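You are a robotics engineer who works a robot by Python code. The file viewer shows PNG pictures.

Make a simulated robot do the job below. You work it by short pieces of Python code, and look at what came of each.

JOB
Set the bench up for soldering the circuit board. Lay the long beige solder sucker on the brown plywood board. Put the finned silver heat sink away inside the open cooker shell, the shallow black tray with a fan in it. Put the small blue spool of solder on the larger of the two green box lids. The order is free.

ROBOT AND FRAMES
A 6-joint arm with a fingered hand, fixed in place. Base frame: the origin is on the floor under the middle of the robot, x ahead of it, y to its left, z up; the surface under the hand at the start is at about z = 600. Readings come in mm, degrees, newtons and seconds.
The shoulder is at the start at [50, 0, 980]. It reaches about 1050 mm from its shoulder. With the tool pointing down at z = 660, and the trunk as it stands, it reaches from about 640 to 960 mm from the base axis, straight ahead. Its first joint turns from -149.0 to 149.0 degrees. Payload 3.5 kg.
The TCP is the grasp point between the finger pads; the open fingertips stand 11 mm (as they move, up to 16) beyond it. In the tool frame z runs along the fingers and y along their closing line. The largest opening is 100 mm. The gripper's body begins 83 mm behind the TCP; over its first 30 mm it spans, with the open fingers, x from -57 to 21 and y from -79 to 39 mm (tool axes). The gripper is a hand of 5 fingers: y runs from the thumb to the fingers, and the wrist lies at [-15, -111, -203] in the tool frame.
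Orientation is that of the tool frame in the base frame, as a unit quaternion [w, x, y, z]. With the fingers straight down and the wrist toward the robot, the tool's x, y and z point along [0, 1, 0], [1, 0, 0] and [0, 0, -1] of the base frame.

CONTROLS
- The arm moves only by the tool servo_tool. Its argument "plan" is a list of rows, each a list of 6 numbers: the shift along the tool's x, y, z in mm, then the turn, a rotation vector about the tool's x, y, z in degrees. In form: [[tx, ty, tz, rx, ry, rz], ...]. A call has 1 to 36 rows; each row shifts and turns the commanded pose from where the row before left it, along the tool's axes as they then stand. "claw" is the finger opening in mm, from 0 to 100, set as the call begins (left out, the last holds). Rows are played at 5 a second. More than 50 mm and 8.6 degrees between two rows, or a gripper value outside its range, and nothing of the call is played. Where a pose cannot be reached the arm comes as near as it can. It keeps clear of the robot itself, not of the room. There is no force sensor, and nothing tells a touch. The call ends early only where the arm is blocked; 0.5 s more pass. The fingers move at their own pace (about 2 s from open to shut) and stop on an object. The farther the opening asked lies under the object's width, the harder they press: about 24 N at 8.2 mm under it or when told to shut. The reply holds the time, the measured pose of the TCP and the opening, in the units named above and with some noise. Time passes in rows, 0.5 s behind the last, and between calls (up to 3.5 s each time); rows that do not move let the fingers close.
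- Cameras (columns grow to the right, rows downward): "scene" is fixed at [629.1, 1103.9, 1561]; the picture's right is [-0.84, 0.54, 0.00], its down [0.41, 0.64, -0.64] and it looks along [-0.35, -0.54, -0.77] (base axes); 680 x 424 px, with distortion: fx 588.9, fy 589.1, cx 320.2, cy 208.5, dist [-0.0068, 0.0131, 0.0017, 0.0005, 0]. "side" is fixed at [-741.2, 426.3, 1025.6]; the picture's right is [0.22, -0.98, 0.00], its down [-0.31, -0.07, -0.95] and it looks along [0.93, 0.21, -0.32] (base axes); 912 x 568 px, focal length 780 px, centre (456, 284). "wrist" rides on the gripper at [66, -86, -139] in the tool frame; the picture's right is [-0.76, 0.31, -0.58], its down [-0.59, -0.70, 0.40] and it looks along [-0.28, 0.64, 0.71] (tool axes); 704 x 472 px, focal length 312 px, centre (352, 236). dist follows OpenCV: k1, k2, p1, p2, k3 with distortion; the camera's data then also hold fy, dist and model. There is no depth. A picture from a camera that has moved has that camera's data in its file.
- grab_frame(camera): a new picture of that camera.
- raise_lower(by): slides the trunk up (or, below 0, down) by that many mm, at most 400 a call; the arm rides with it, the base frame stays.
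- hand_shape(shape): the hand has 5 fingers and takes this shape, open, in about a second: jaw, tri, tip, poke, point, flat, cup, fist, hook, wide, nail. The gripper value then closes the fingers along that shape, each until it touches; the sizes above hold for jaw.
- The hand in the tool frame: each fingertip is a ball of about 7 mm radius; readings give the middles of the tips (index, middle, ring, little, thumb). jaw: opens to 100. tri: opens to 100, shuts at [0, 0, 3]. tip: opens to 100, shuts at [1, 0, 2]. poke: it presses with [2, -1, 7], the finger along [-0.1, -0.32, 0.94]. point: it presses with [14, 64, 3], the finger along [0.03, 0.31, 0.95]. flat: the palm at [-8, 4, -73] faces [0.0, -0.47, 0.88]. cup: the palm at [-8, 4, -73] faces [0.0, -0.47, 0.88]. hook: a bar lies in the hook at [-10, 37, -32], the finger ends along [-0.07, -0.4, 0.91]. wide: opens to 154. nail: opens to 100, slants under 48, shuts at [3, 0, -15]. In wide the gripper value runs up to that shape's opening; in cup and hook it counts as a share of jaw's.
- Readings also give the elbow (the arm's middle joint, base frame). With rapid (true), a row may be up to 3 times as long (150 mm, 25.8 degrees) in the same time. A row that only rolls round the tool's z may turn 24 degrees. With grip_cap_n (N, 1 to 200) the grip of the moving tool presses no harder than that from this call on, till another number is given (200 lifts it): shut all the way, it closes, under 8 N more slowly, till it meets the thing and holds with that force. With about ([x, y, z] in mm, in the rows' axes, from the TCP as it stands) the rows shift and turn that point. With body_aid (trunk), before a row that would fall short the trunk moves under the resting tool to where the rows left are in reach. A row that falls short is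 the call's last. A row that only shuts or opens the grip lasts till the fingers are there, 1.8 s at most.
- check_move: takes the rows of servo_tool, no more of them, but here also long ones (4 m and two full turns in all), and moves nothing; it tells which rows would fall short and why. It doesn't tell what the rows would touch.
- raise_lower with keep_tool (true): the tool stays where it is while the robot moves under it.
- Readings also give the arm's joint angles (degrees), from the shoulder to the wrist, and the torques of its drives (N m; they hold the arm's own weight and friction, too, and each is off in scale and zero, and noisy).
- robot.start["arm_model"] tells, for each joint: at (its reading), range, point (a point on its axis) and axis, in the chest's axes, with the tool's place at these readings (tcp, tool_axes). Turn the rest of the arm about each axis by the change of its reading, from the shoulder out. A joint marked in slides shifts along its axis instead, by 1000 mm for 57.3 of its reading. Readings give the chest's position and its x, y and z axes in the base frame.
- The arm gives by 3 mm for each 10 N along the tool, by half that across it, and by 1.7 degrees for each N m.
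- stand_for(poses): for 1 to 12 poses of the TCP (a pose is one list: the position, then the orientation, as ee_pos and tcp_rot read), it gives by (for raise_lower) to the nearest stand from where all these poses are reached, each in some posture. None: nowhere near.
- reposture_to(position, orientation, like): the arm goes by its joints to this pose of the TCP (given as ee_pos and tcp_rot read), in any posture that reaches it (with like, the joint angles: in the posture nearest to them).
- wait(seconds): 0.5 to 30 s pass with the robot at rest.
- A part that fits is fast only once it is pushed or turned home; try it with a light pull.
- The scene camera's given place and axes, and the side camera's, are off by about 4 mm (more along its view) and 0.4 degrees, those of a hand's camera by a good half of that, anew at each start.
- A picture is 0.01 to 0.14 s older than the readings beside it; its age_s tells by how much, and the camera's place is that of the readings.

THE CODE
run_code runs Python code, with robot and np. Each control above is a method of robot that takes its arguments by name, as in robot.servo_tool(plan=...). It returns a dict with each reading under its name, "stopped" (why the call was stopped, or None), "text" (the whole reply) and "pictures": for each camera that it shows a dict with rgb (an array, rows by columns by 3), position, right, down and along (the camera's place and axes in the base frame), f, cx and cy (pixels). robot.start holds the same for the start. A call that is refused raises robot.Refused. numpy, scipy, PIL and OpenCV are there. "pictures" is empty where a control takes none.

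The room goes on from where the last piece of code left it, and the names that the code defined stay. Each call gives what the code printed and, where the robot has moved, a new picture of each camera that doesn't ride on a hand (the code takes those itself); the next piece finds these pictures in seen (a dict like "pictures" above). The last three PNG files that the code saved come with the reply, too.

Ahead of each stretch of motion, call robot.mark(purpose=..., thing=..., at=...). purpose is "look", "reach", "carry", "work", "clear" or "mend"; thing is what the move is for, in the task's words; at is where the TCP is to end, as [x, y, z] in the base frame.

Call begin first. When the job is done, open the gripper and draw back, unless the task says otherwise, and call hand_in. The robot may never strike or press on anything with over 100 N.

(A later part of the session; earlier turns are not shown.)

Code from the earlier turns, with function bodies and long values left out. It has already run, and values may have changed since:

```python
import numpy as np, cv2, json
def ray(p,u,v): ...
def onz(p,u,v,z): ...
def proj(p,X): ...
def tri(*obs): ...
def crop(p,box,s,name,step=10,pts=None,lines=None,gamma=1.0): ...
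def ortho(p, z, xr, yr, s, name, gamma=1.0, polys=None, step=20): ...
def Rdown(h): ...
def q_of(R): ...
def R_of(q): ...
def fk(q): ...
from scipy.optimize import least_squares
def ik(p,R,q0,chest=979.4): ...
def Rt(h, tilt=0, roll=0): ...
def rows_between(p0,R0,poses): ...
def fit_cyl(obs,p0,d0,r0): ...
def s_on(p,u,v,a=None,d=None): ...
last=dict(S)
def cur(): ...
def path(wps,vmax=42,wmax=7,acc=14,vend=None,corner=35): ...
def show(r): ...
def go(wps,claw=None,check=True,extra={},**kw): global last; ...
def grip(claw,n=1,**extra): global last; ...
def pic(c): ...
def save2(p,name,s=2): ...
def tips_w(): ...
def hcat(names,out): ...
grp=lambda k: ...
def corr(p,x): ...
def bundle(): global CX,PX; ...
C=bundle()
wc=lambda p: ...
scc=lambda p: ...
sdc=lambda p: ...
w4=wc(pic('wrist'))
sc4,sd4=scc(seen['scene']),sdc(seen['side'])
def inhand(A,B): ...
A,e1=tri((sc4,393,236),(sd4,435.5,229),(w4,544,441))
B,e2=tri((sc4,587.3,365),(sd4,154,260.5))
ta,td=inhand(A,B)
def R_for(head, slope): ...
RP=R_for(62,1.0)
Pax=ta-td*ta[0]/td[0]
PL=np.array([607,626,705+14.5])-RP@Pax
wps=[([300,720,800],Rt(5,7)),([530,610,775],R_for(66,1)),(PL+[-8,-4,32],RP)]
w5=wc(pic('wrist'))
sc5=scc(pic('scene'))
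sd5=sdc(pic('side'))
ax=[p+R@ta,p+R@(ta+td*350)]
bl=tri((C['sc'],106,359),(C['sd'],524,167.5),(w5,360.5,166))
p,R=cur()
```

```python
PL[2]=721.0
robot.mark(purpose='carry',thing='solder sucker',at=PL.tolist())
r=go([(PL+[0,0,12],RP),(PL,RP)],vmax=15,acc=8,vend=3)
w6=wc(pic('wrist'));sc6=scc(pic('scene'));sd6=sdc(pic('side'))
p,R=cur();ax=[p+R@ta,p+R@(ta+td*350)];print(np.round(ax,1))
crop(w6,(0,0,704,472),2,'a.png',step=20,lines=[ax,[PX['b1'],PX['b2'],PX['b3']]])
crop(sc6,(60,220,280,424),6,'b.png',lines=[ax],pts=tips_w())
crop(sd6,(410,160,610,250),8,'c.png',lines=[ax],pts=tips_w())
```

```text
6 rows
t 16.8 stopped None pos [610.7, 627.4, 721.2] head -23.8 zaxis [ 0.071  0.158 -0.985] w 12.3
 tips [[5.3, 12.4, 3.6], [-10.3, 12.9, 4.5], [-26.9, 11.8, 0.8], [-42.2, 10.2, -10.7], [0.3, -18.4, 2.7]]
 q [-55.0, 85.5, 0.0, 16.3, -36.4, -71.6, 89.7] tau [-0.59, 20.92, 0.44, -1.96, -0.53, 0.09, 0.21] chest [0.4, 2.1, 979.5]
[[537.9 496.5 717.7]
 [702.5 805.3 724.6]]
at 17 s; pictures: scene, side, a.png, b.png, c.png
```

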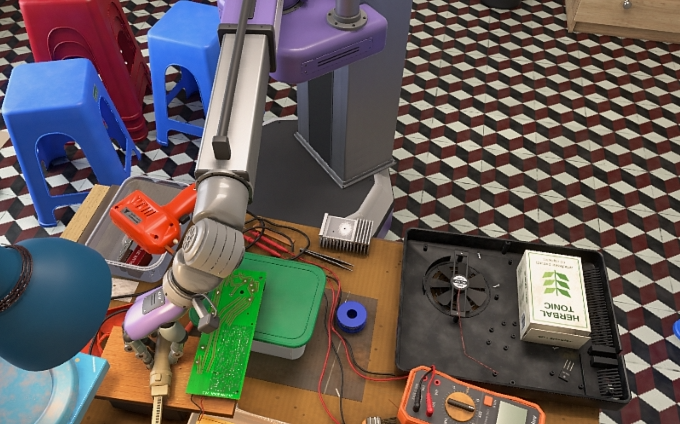

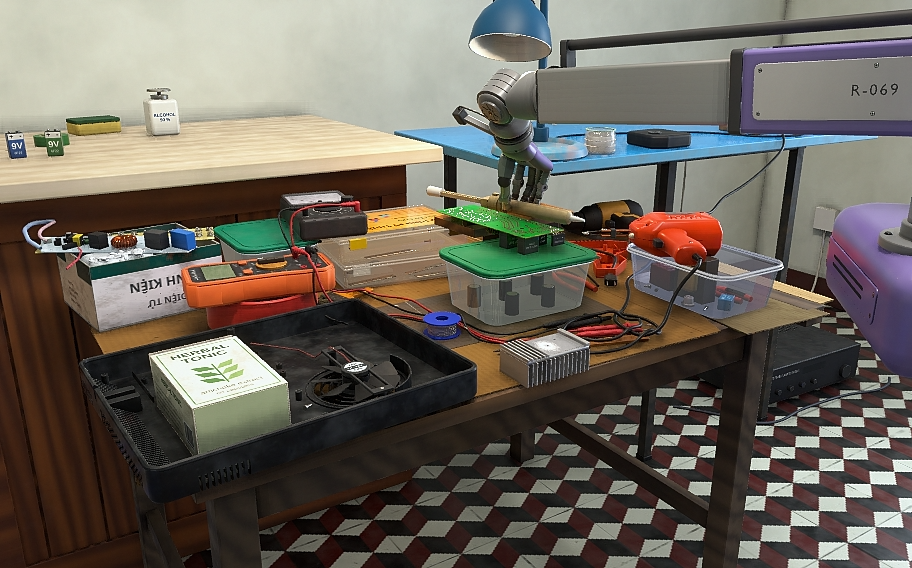

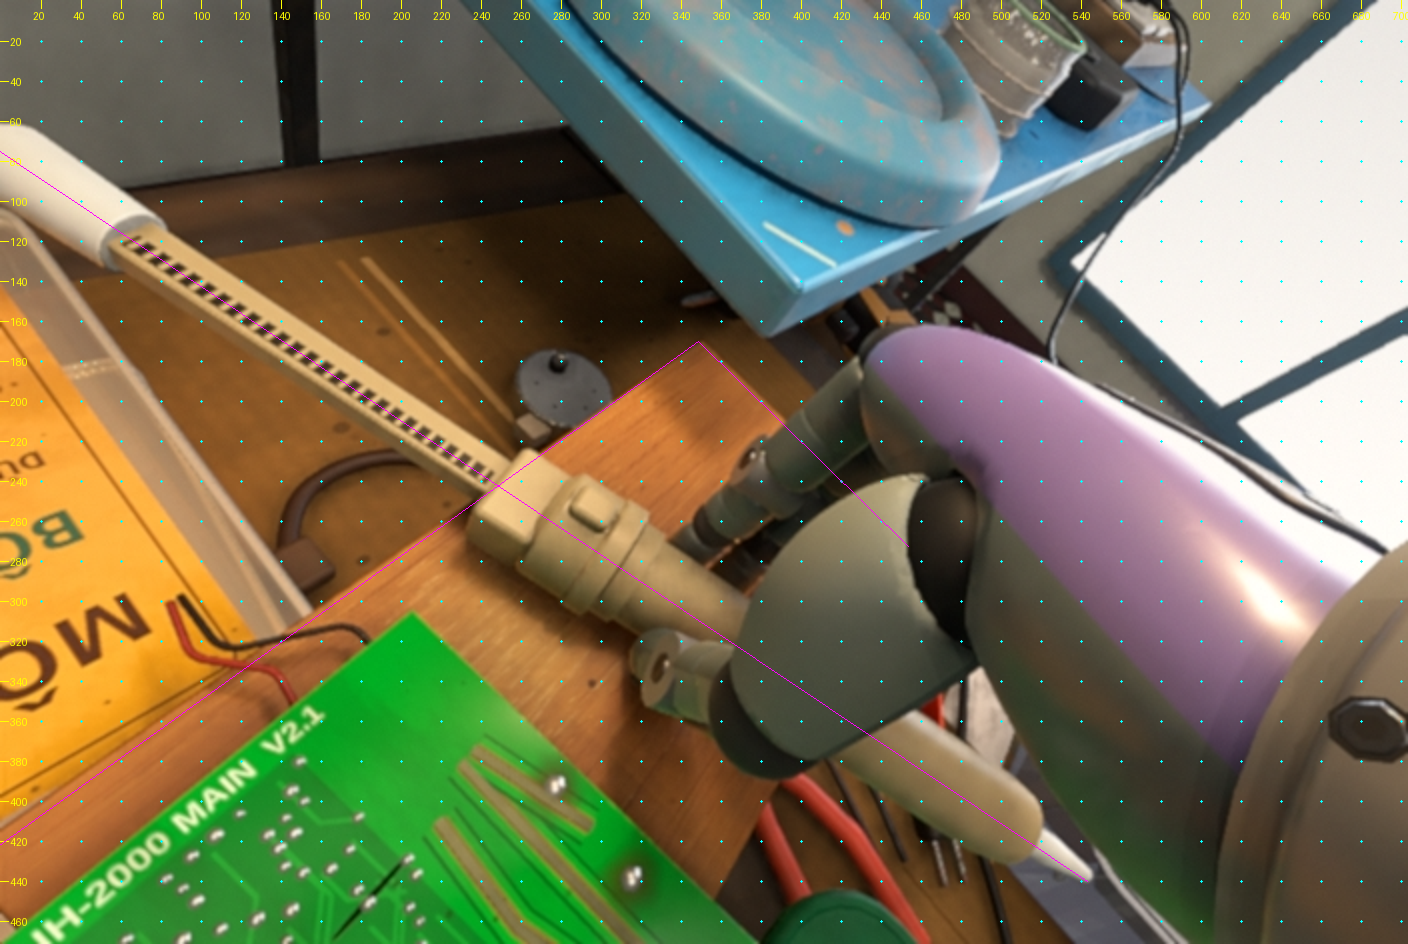

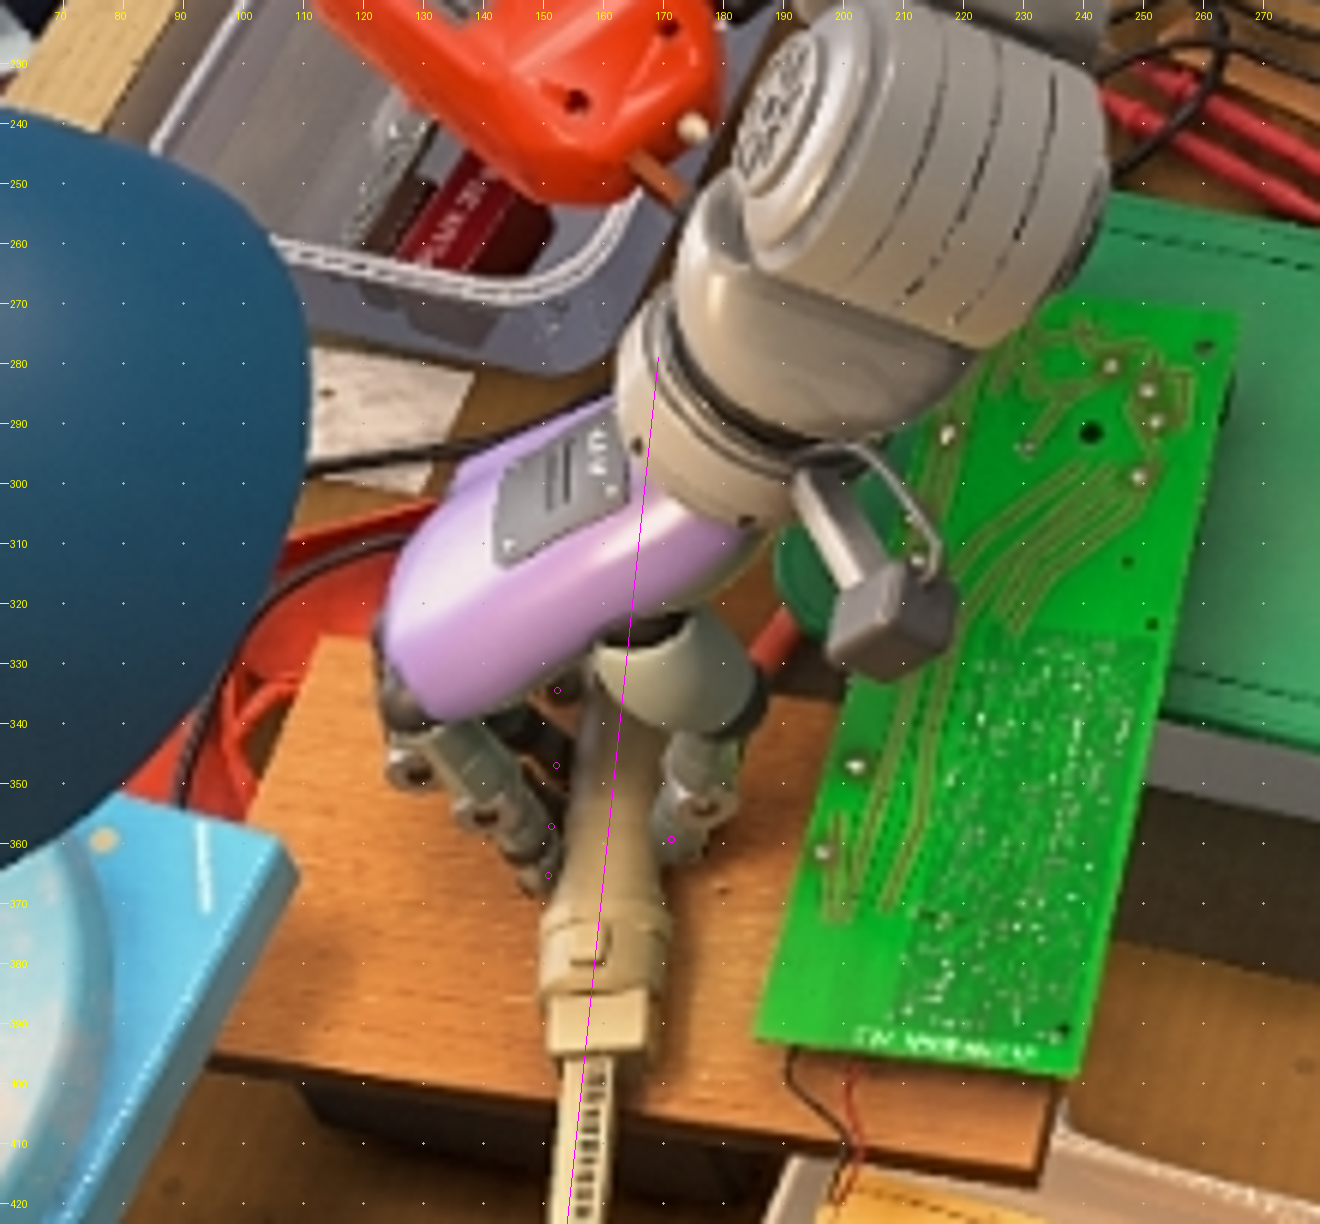

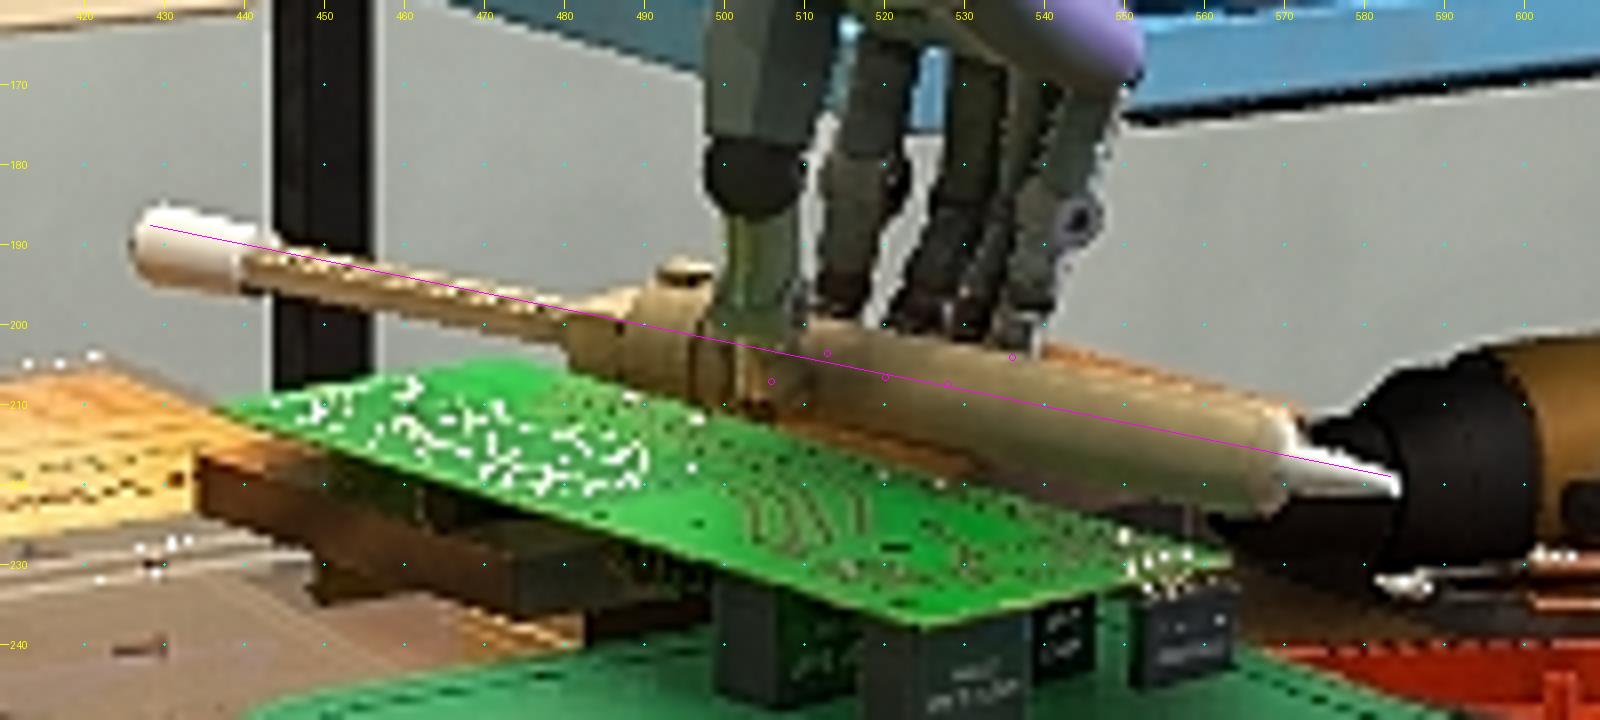

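```python
robot.mark(purpose='clear',thing='solder sucker',at=[596,615,775])
r=grip(44)
w7=wc(pic('wrist'));sc7=scc(pic('scene'));sd7=sdc(pic('side'))
crop(w7,(0,0,704,472),2,'a.png',step=20,lines=[ax,[PX['b1'],PX['b2'],PX['b3']]])
crop(sc7,(60,220,280,424),6,'b.png',lines=[ax],pts=tips_w())
crop(sd7,(410,160,610,250),8,'c.png',lines=[ax],pts=tips_w())
```

```text
t 18.4 stopped None pos [610.6, 627.5, 721.5] head -23.8 zaxis [ 0.071  0.158 -0.985] w 44.3
 tips [[5.9, 29.2, 3.2], [-11.7, 28.6, 2.8], [-26.2, 29.2, 0.8], [-42.4, 30.8, -11.9], [-1.4, -30.4, 1.7]]
 q [-55.0, 85.5, 0.0, 16.3, -36.4, -71.6, 89.7] tau [0.23, 20.33, 0.77, -1.79, -0.55, 0.21, 0.26] chest [0.4, 2.1, 979.5]
at 18 s; pictures: scene, side, a.png, b.png, c.png
```

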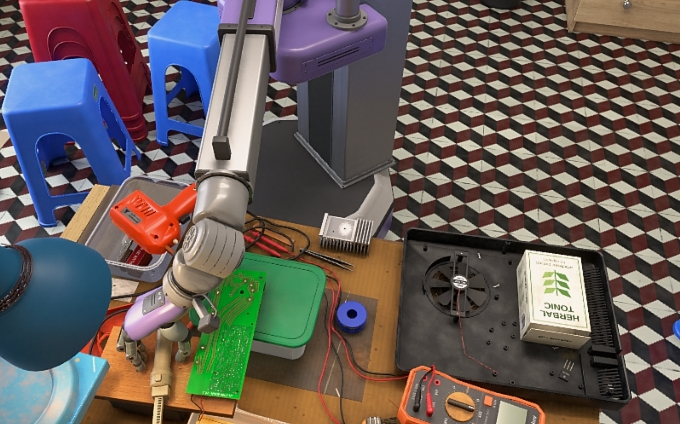

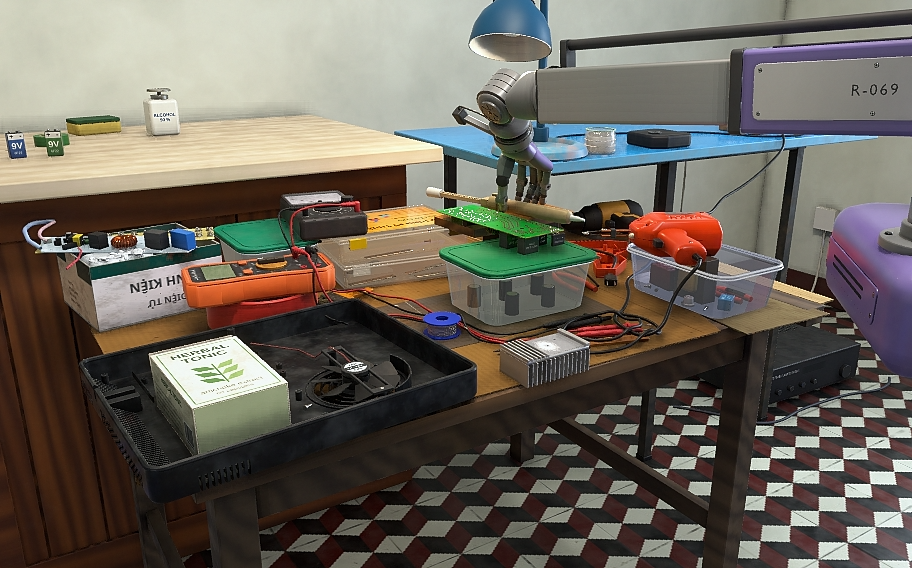

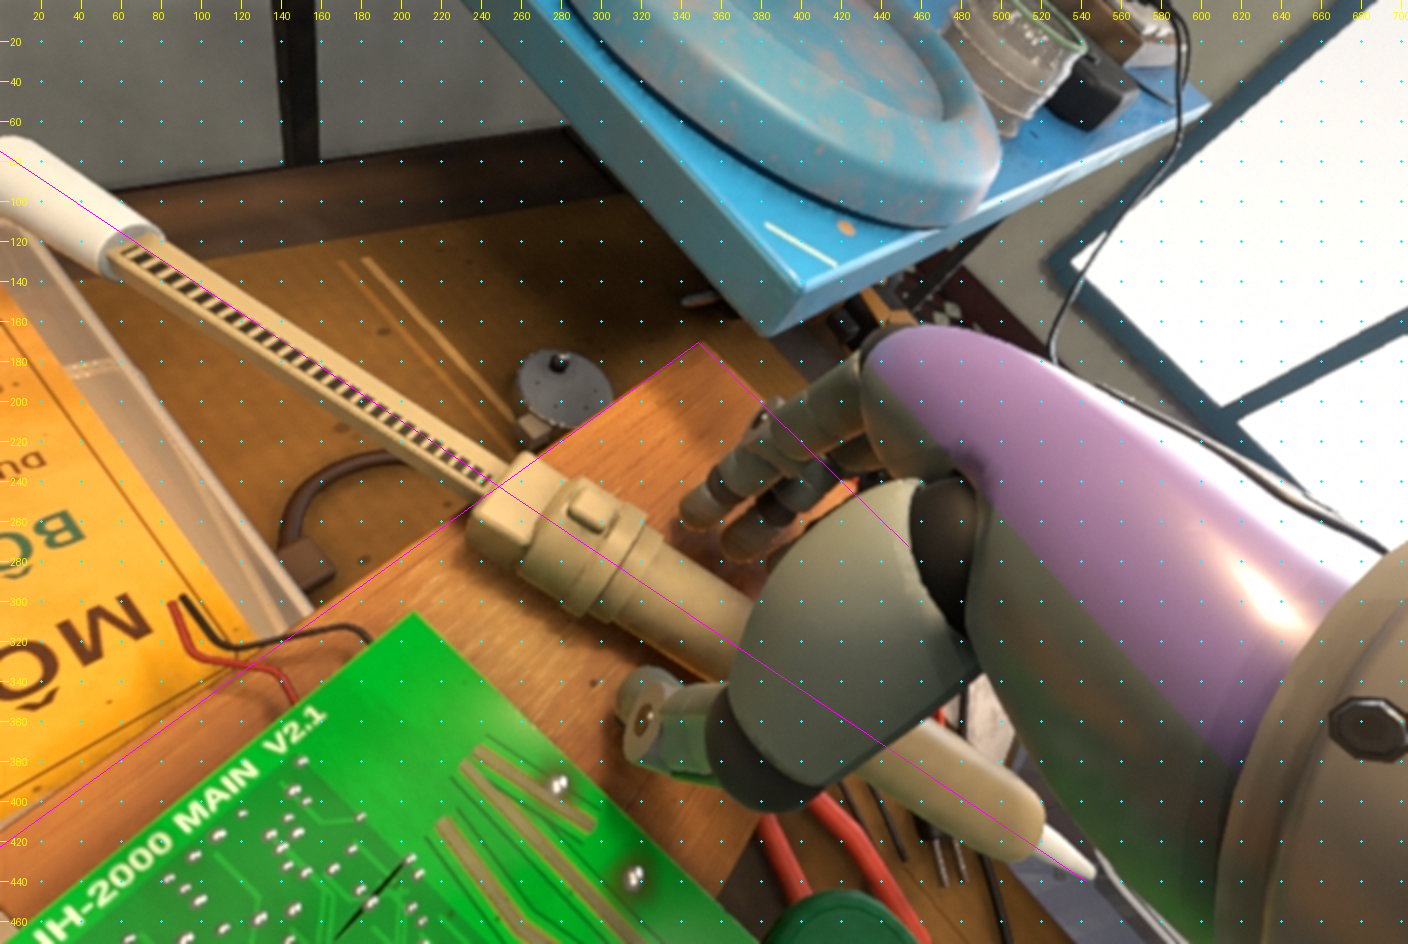

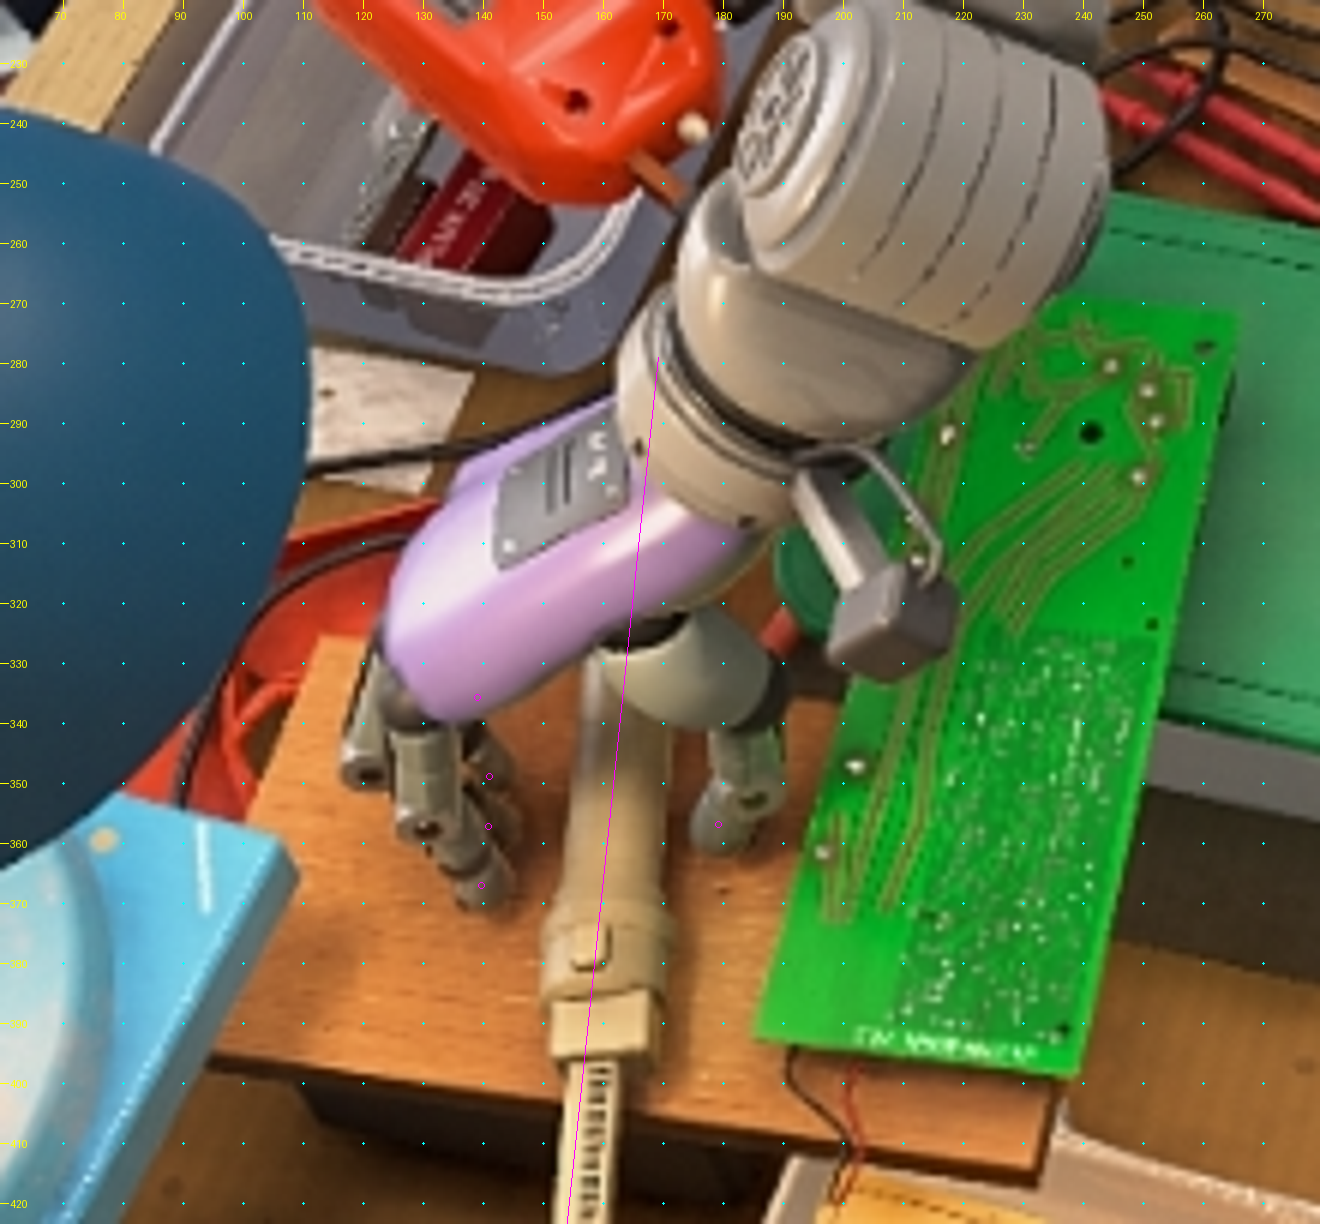

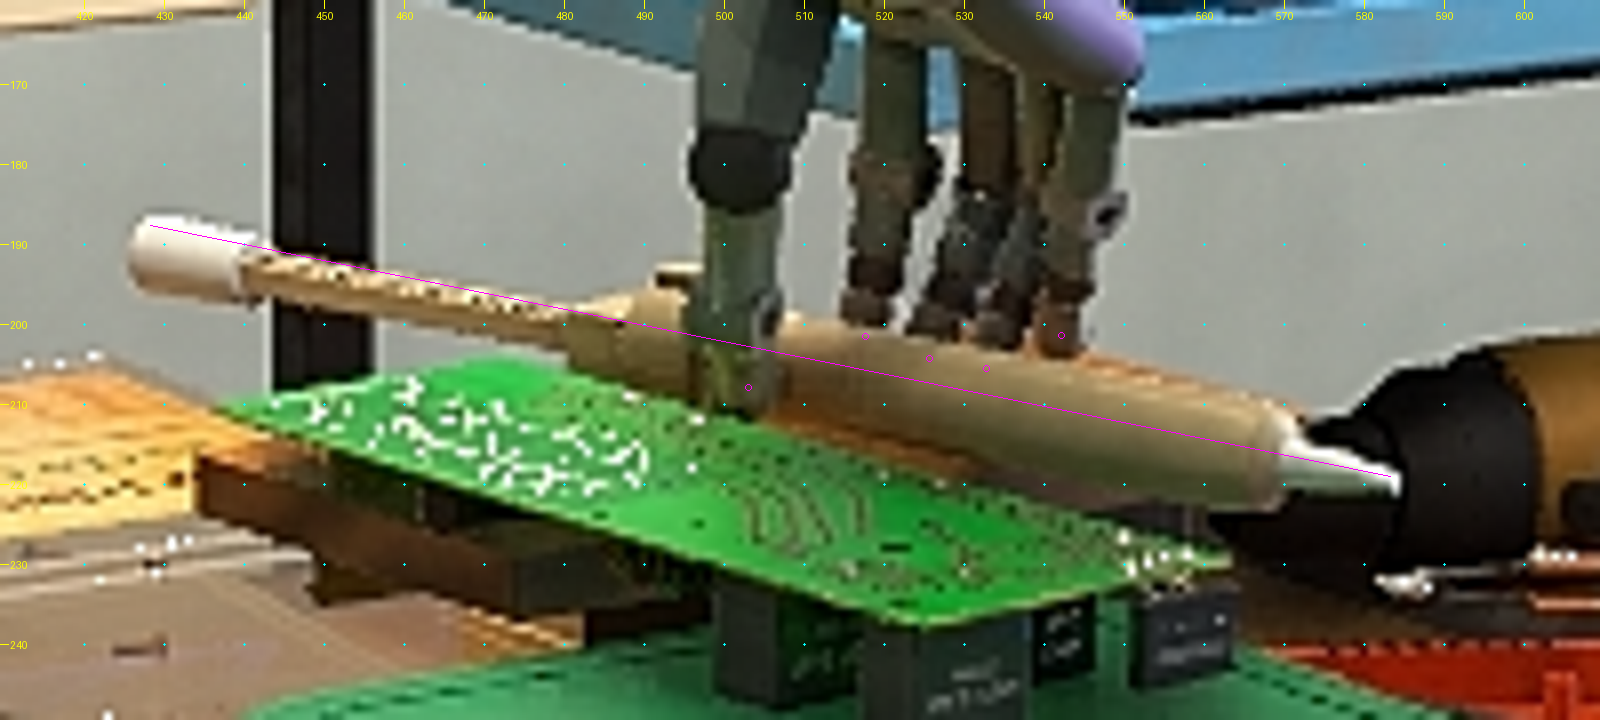

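```python
scC,sdC=C['sc'],C['sd']
circ=lambda c,r,z=0:[(c[0]+r*np.cos(a),c[1]+r*np.sin(a),z) for a in np.linspace(0,2*np.pi,40)]
SP=PX['spool']
ortho(scC,624.4,(200,380),(590,770),4,'c1.png',polys=[circ(SP,25)]);ortho(scC,604,(200,380),(590,770),4,'c2.png',polys=[circ(SP,25)]);hcat(['c1.png','c2.png'],'a.png')
ortho(scC,686,(280,520),(520,740),3,'c1.png');ortho(sdC,686,(280,520),(520,740),3,'c2.png');hcat(['c1.png','c2.png'],'b.png')
crop(sdC,(410,300,480,350),14,'c.png',lines=[circ(SP,25,624.4),circ(SP,25,602)])
```

```text
at 18 s; pictures: a.png, b.png, c.png
```

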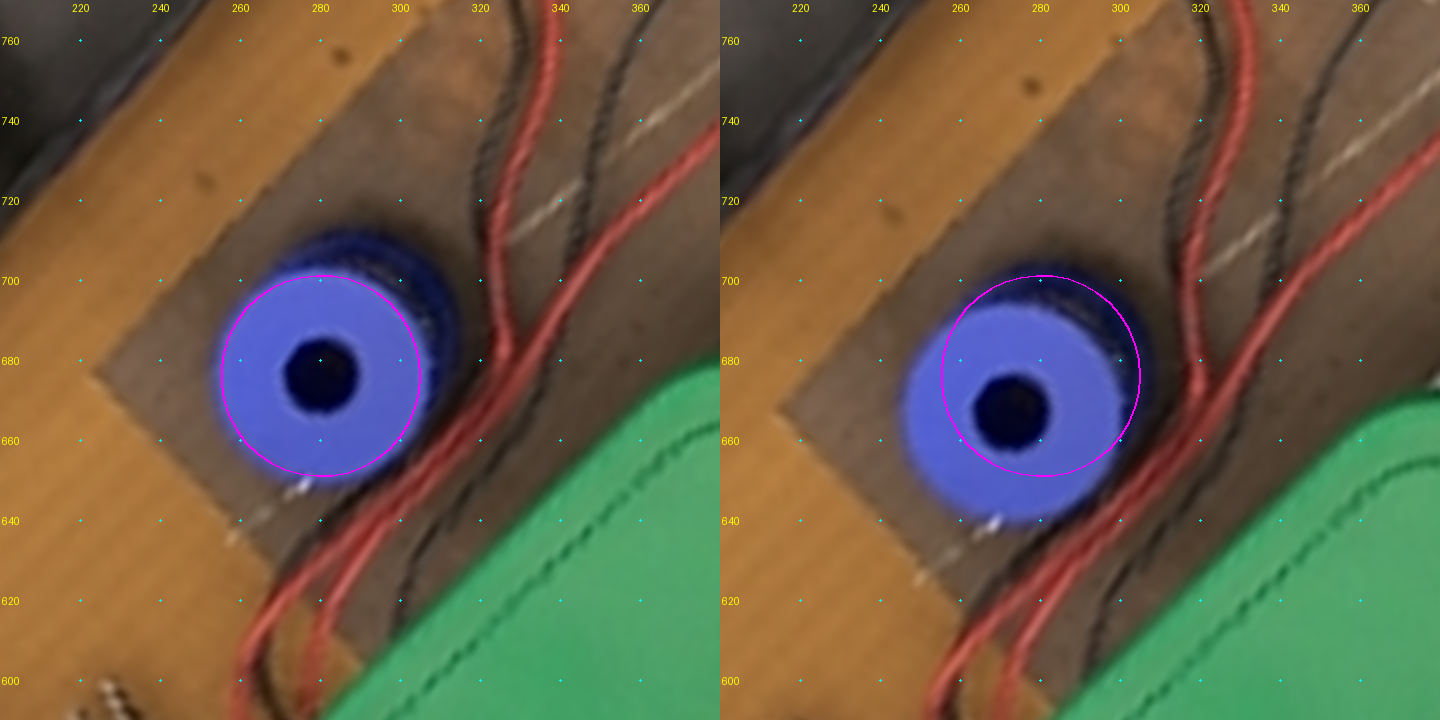

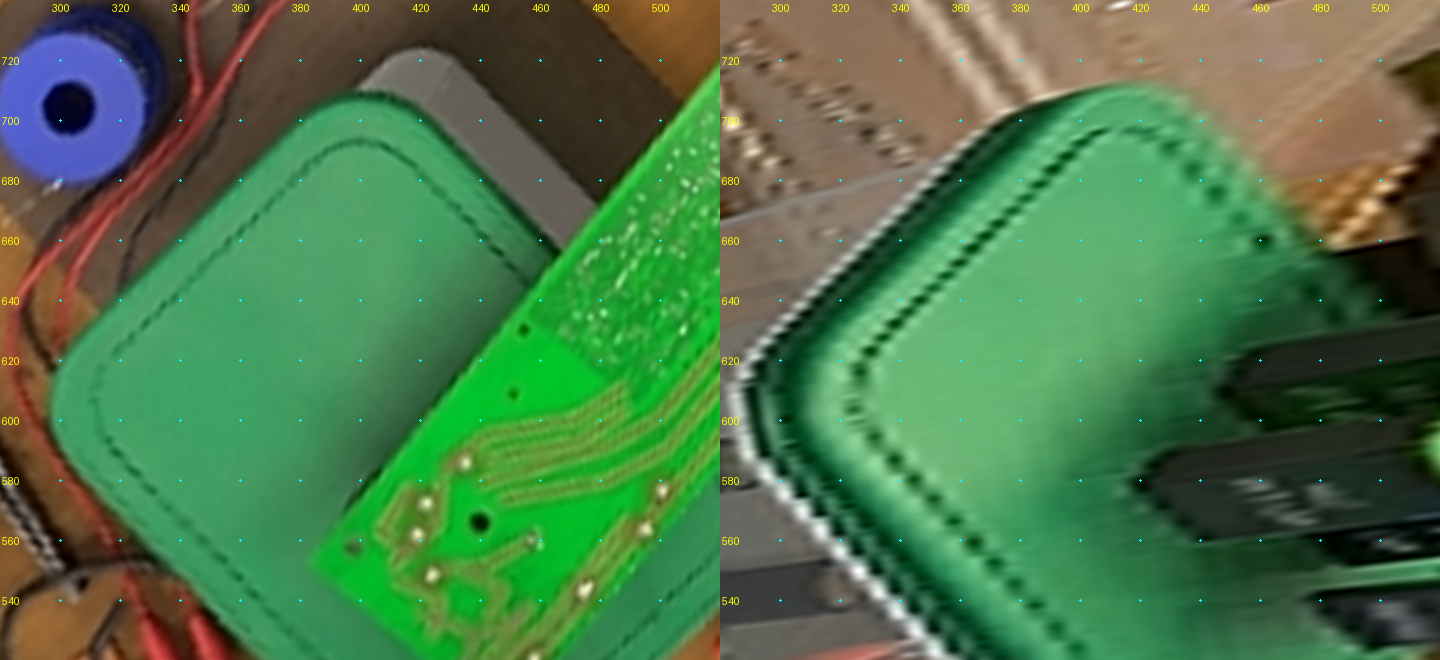

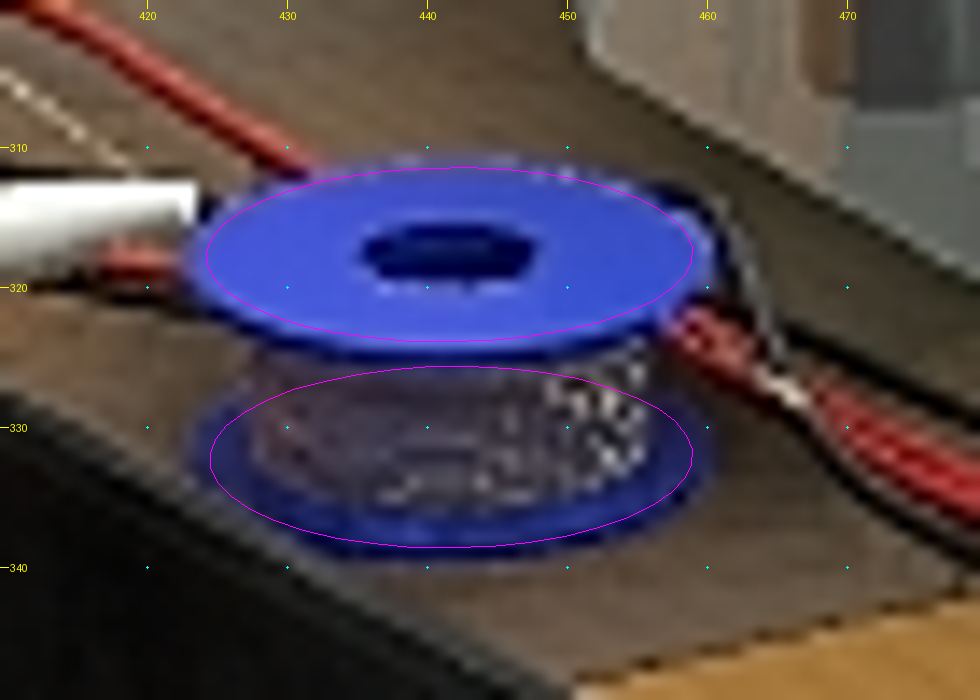

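```python
RS=Rt(65,-10); GS=np.array([SP[0],SP[1],616.0])+2*Rt(65)[:,0]
print(GS,ik(GS,RS,last['joint angles']))
p,R=cur()
robot.mark(purpose='clear',thing='solder sucker',at=[598,610,775])
r=go([(p+[-3,-6,38],R),([585,612,785],Rt(-20,9))],acc=12,vmax=30)
robot.mark(purpose='reach',thing='spool of solder',at=GS.tolist())
r=go([([330,668,775],Rt(52,-8)),(GS+[-6,4,85],RS)],claw=74,corner=50,wmax=7.5,vmax=45)
w8=wc(pic('wrist'))
crop(w8,(0,0,704,472),2,'a.png',step=20,lines=[circ(SP,27,624.4),circ(SP,27,601.5)])
```

```text
[278.39238868 676.84205433 616.        ] (array([-74.4,  75. ,   0. ,   8.5, -20.9, -41.1,  17.7]), np.True_)
5 rows
t 19.9 stopped None pos [584.2, 610.2, 785.2] head -19.9 zaxis [ 0.051  0.146 -0.988] w 44.5
 tips [[5.9, 29.2, 3.2], [-11.7, 28.6, 2.8], [-26.2, 29.2, 0.8], [-42.4, 30.8, -11.9], [-1.7, -31.2, 1.9]]
 q [-55.5, 90.4, 0.0, 14.4, -34.8, -74.6, 83.2] tau [0.33, 19.33, 0.53, 0.73, -0.42, 0.3, 0.15] chest [0.3, 2.1, 979.5]
16 rows
t 24.1 stopped None pos [273.5, 681.6, 701.4] head 64.8 zaxis [ 0.152 -0.079 -0.985] w 74.8
 tips [[5.8, 44.5, 3.4], [-10.9, 43.8, 4.7], [-26.9, 44.7, 0.1], [-43.8, 43.8, -16.5], [-0.1, -44.9, 3.2]]
 q [-74.9, 83.1, 0.0, 7.6, -18.4, -48.9, 14.7] tau [0.07, 17.09, 0.7, -3.23, 0.02, 0.69, 0.16] chest [-0.0, 2.1, 978.9]
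at 24 s; pictures: scene, side, a.png
```

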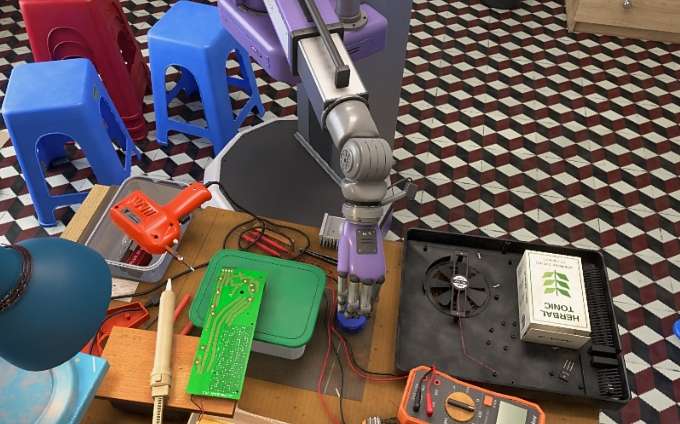

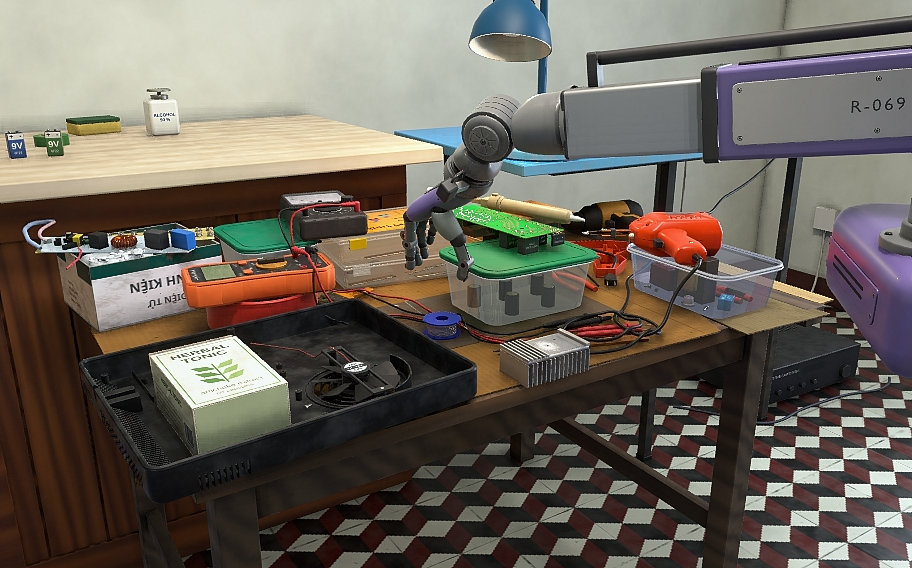

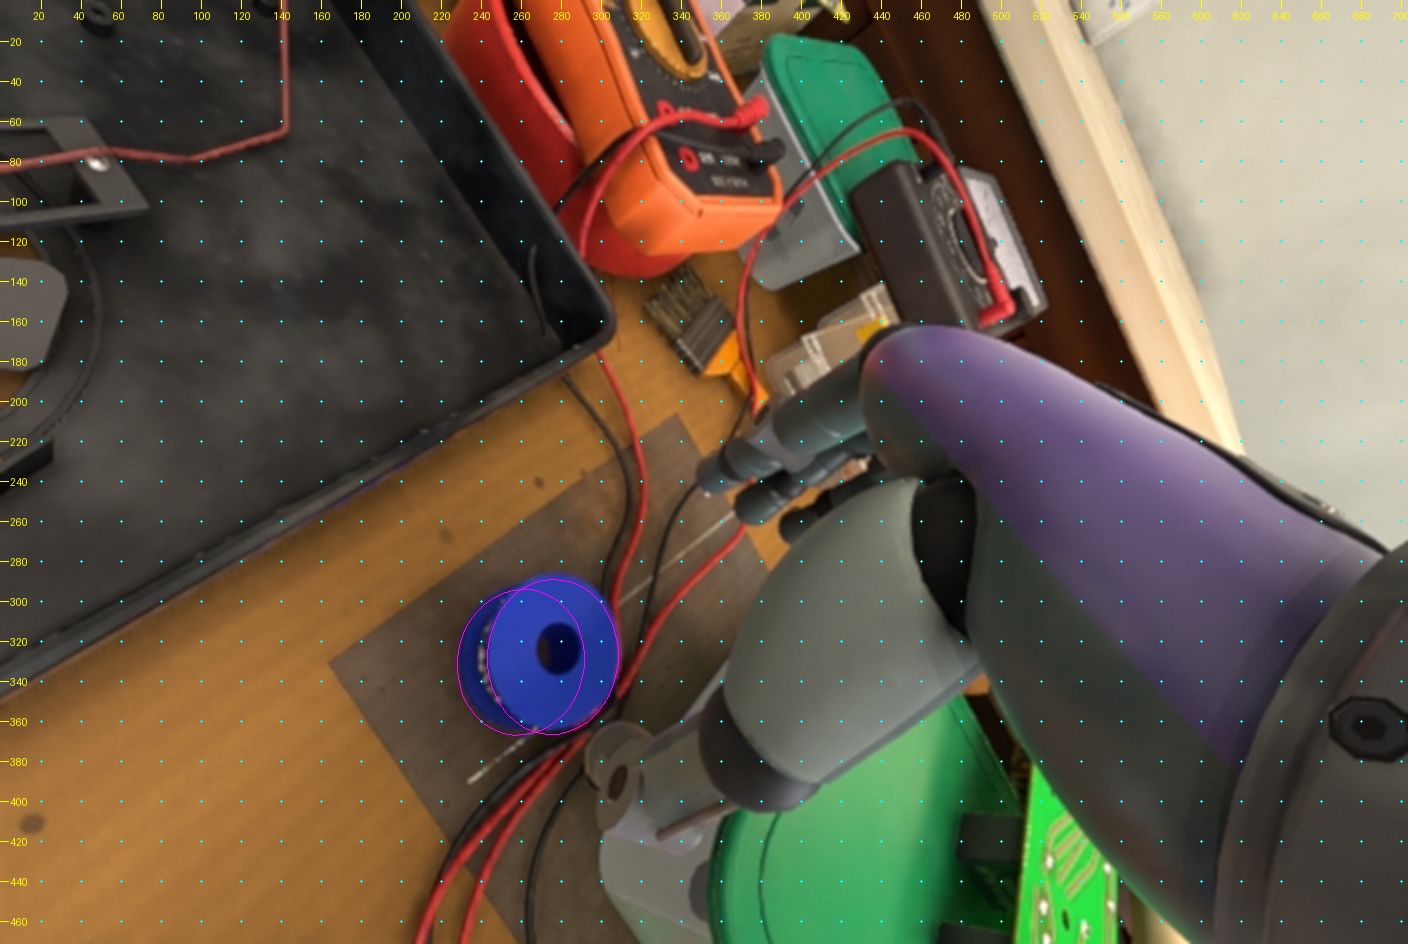

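```python
print(tri((w8,278,323.5),(scC,351.4,313.2),(sdC,441.5,317.6)),onz(w8,278,323.5,624.4))
SP2=(onz(w8,278,323.5,624.4)+SP)/2
GS=np.array([SP2[0],SP2[1],616.0])+2*Rt(65)[:,0];print(GS)
robot.mark(purpose='reach',thing='spool of solder',at=GS.tolist())
r=go([(GS+[-2,1,35],RS),(GS,RS)],vend=6,vmax=30)
w9=wc(pic('wrist'))
crop(w9,(200,170,480,430),5,'a.png',step=20,lines=[circ(SP2,27,624.4),circ(SP2,27,601.5)],pts=tips_w(),gamma=0.7)
crop(sdc(pic('side')),(390,240,510,350),9,'b.png',pts=tips_w(),gamma=0.7)
print(tips_w().round(1))
```

```text
(array([280. , 676.7, 624.5]), [1.4, 0.9, 0.6]) [279.51863252 677.98560565 624.4       ]
[278.04920281 677.83644825 616.        ]
7 rows
t 26.0 stopped None pos [277.8, 678.4, 615.8] head 64.7 zaxis [ 0.155 -0.074 -0.985] w 75.5
 tips [[5.8, 44.5, 3.4], [-10.9, 43.8, 4.7], [-26.9, 44.7, 0.1], [-43.8, 43.8, -16.5], [-0.2, -46.8, 3.2]]
 q [-74.5, 75.3, 0.0, 8.4, -20.9, -41.2, 18.0] tau [0.56, 15.34, 0.36, -5.7, 0.0, 0.41, 0.17] chest [-0.1, 1.9, 978.9]
[[292.2 720.8 611.4]
 [306.9 713.1 613. ]
 [320.9 707.5 620.3]
 [333.  700.8 639.6]
 [258.5 635.8 612.7]]
at 26 s; pictures: scene, side, a.png, b.png
```

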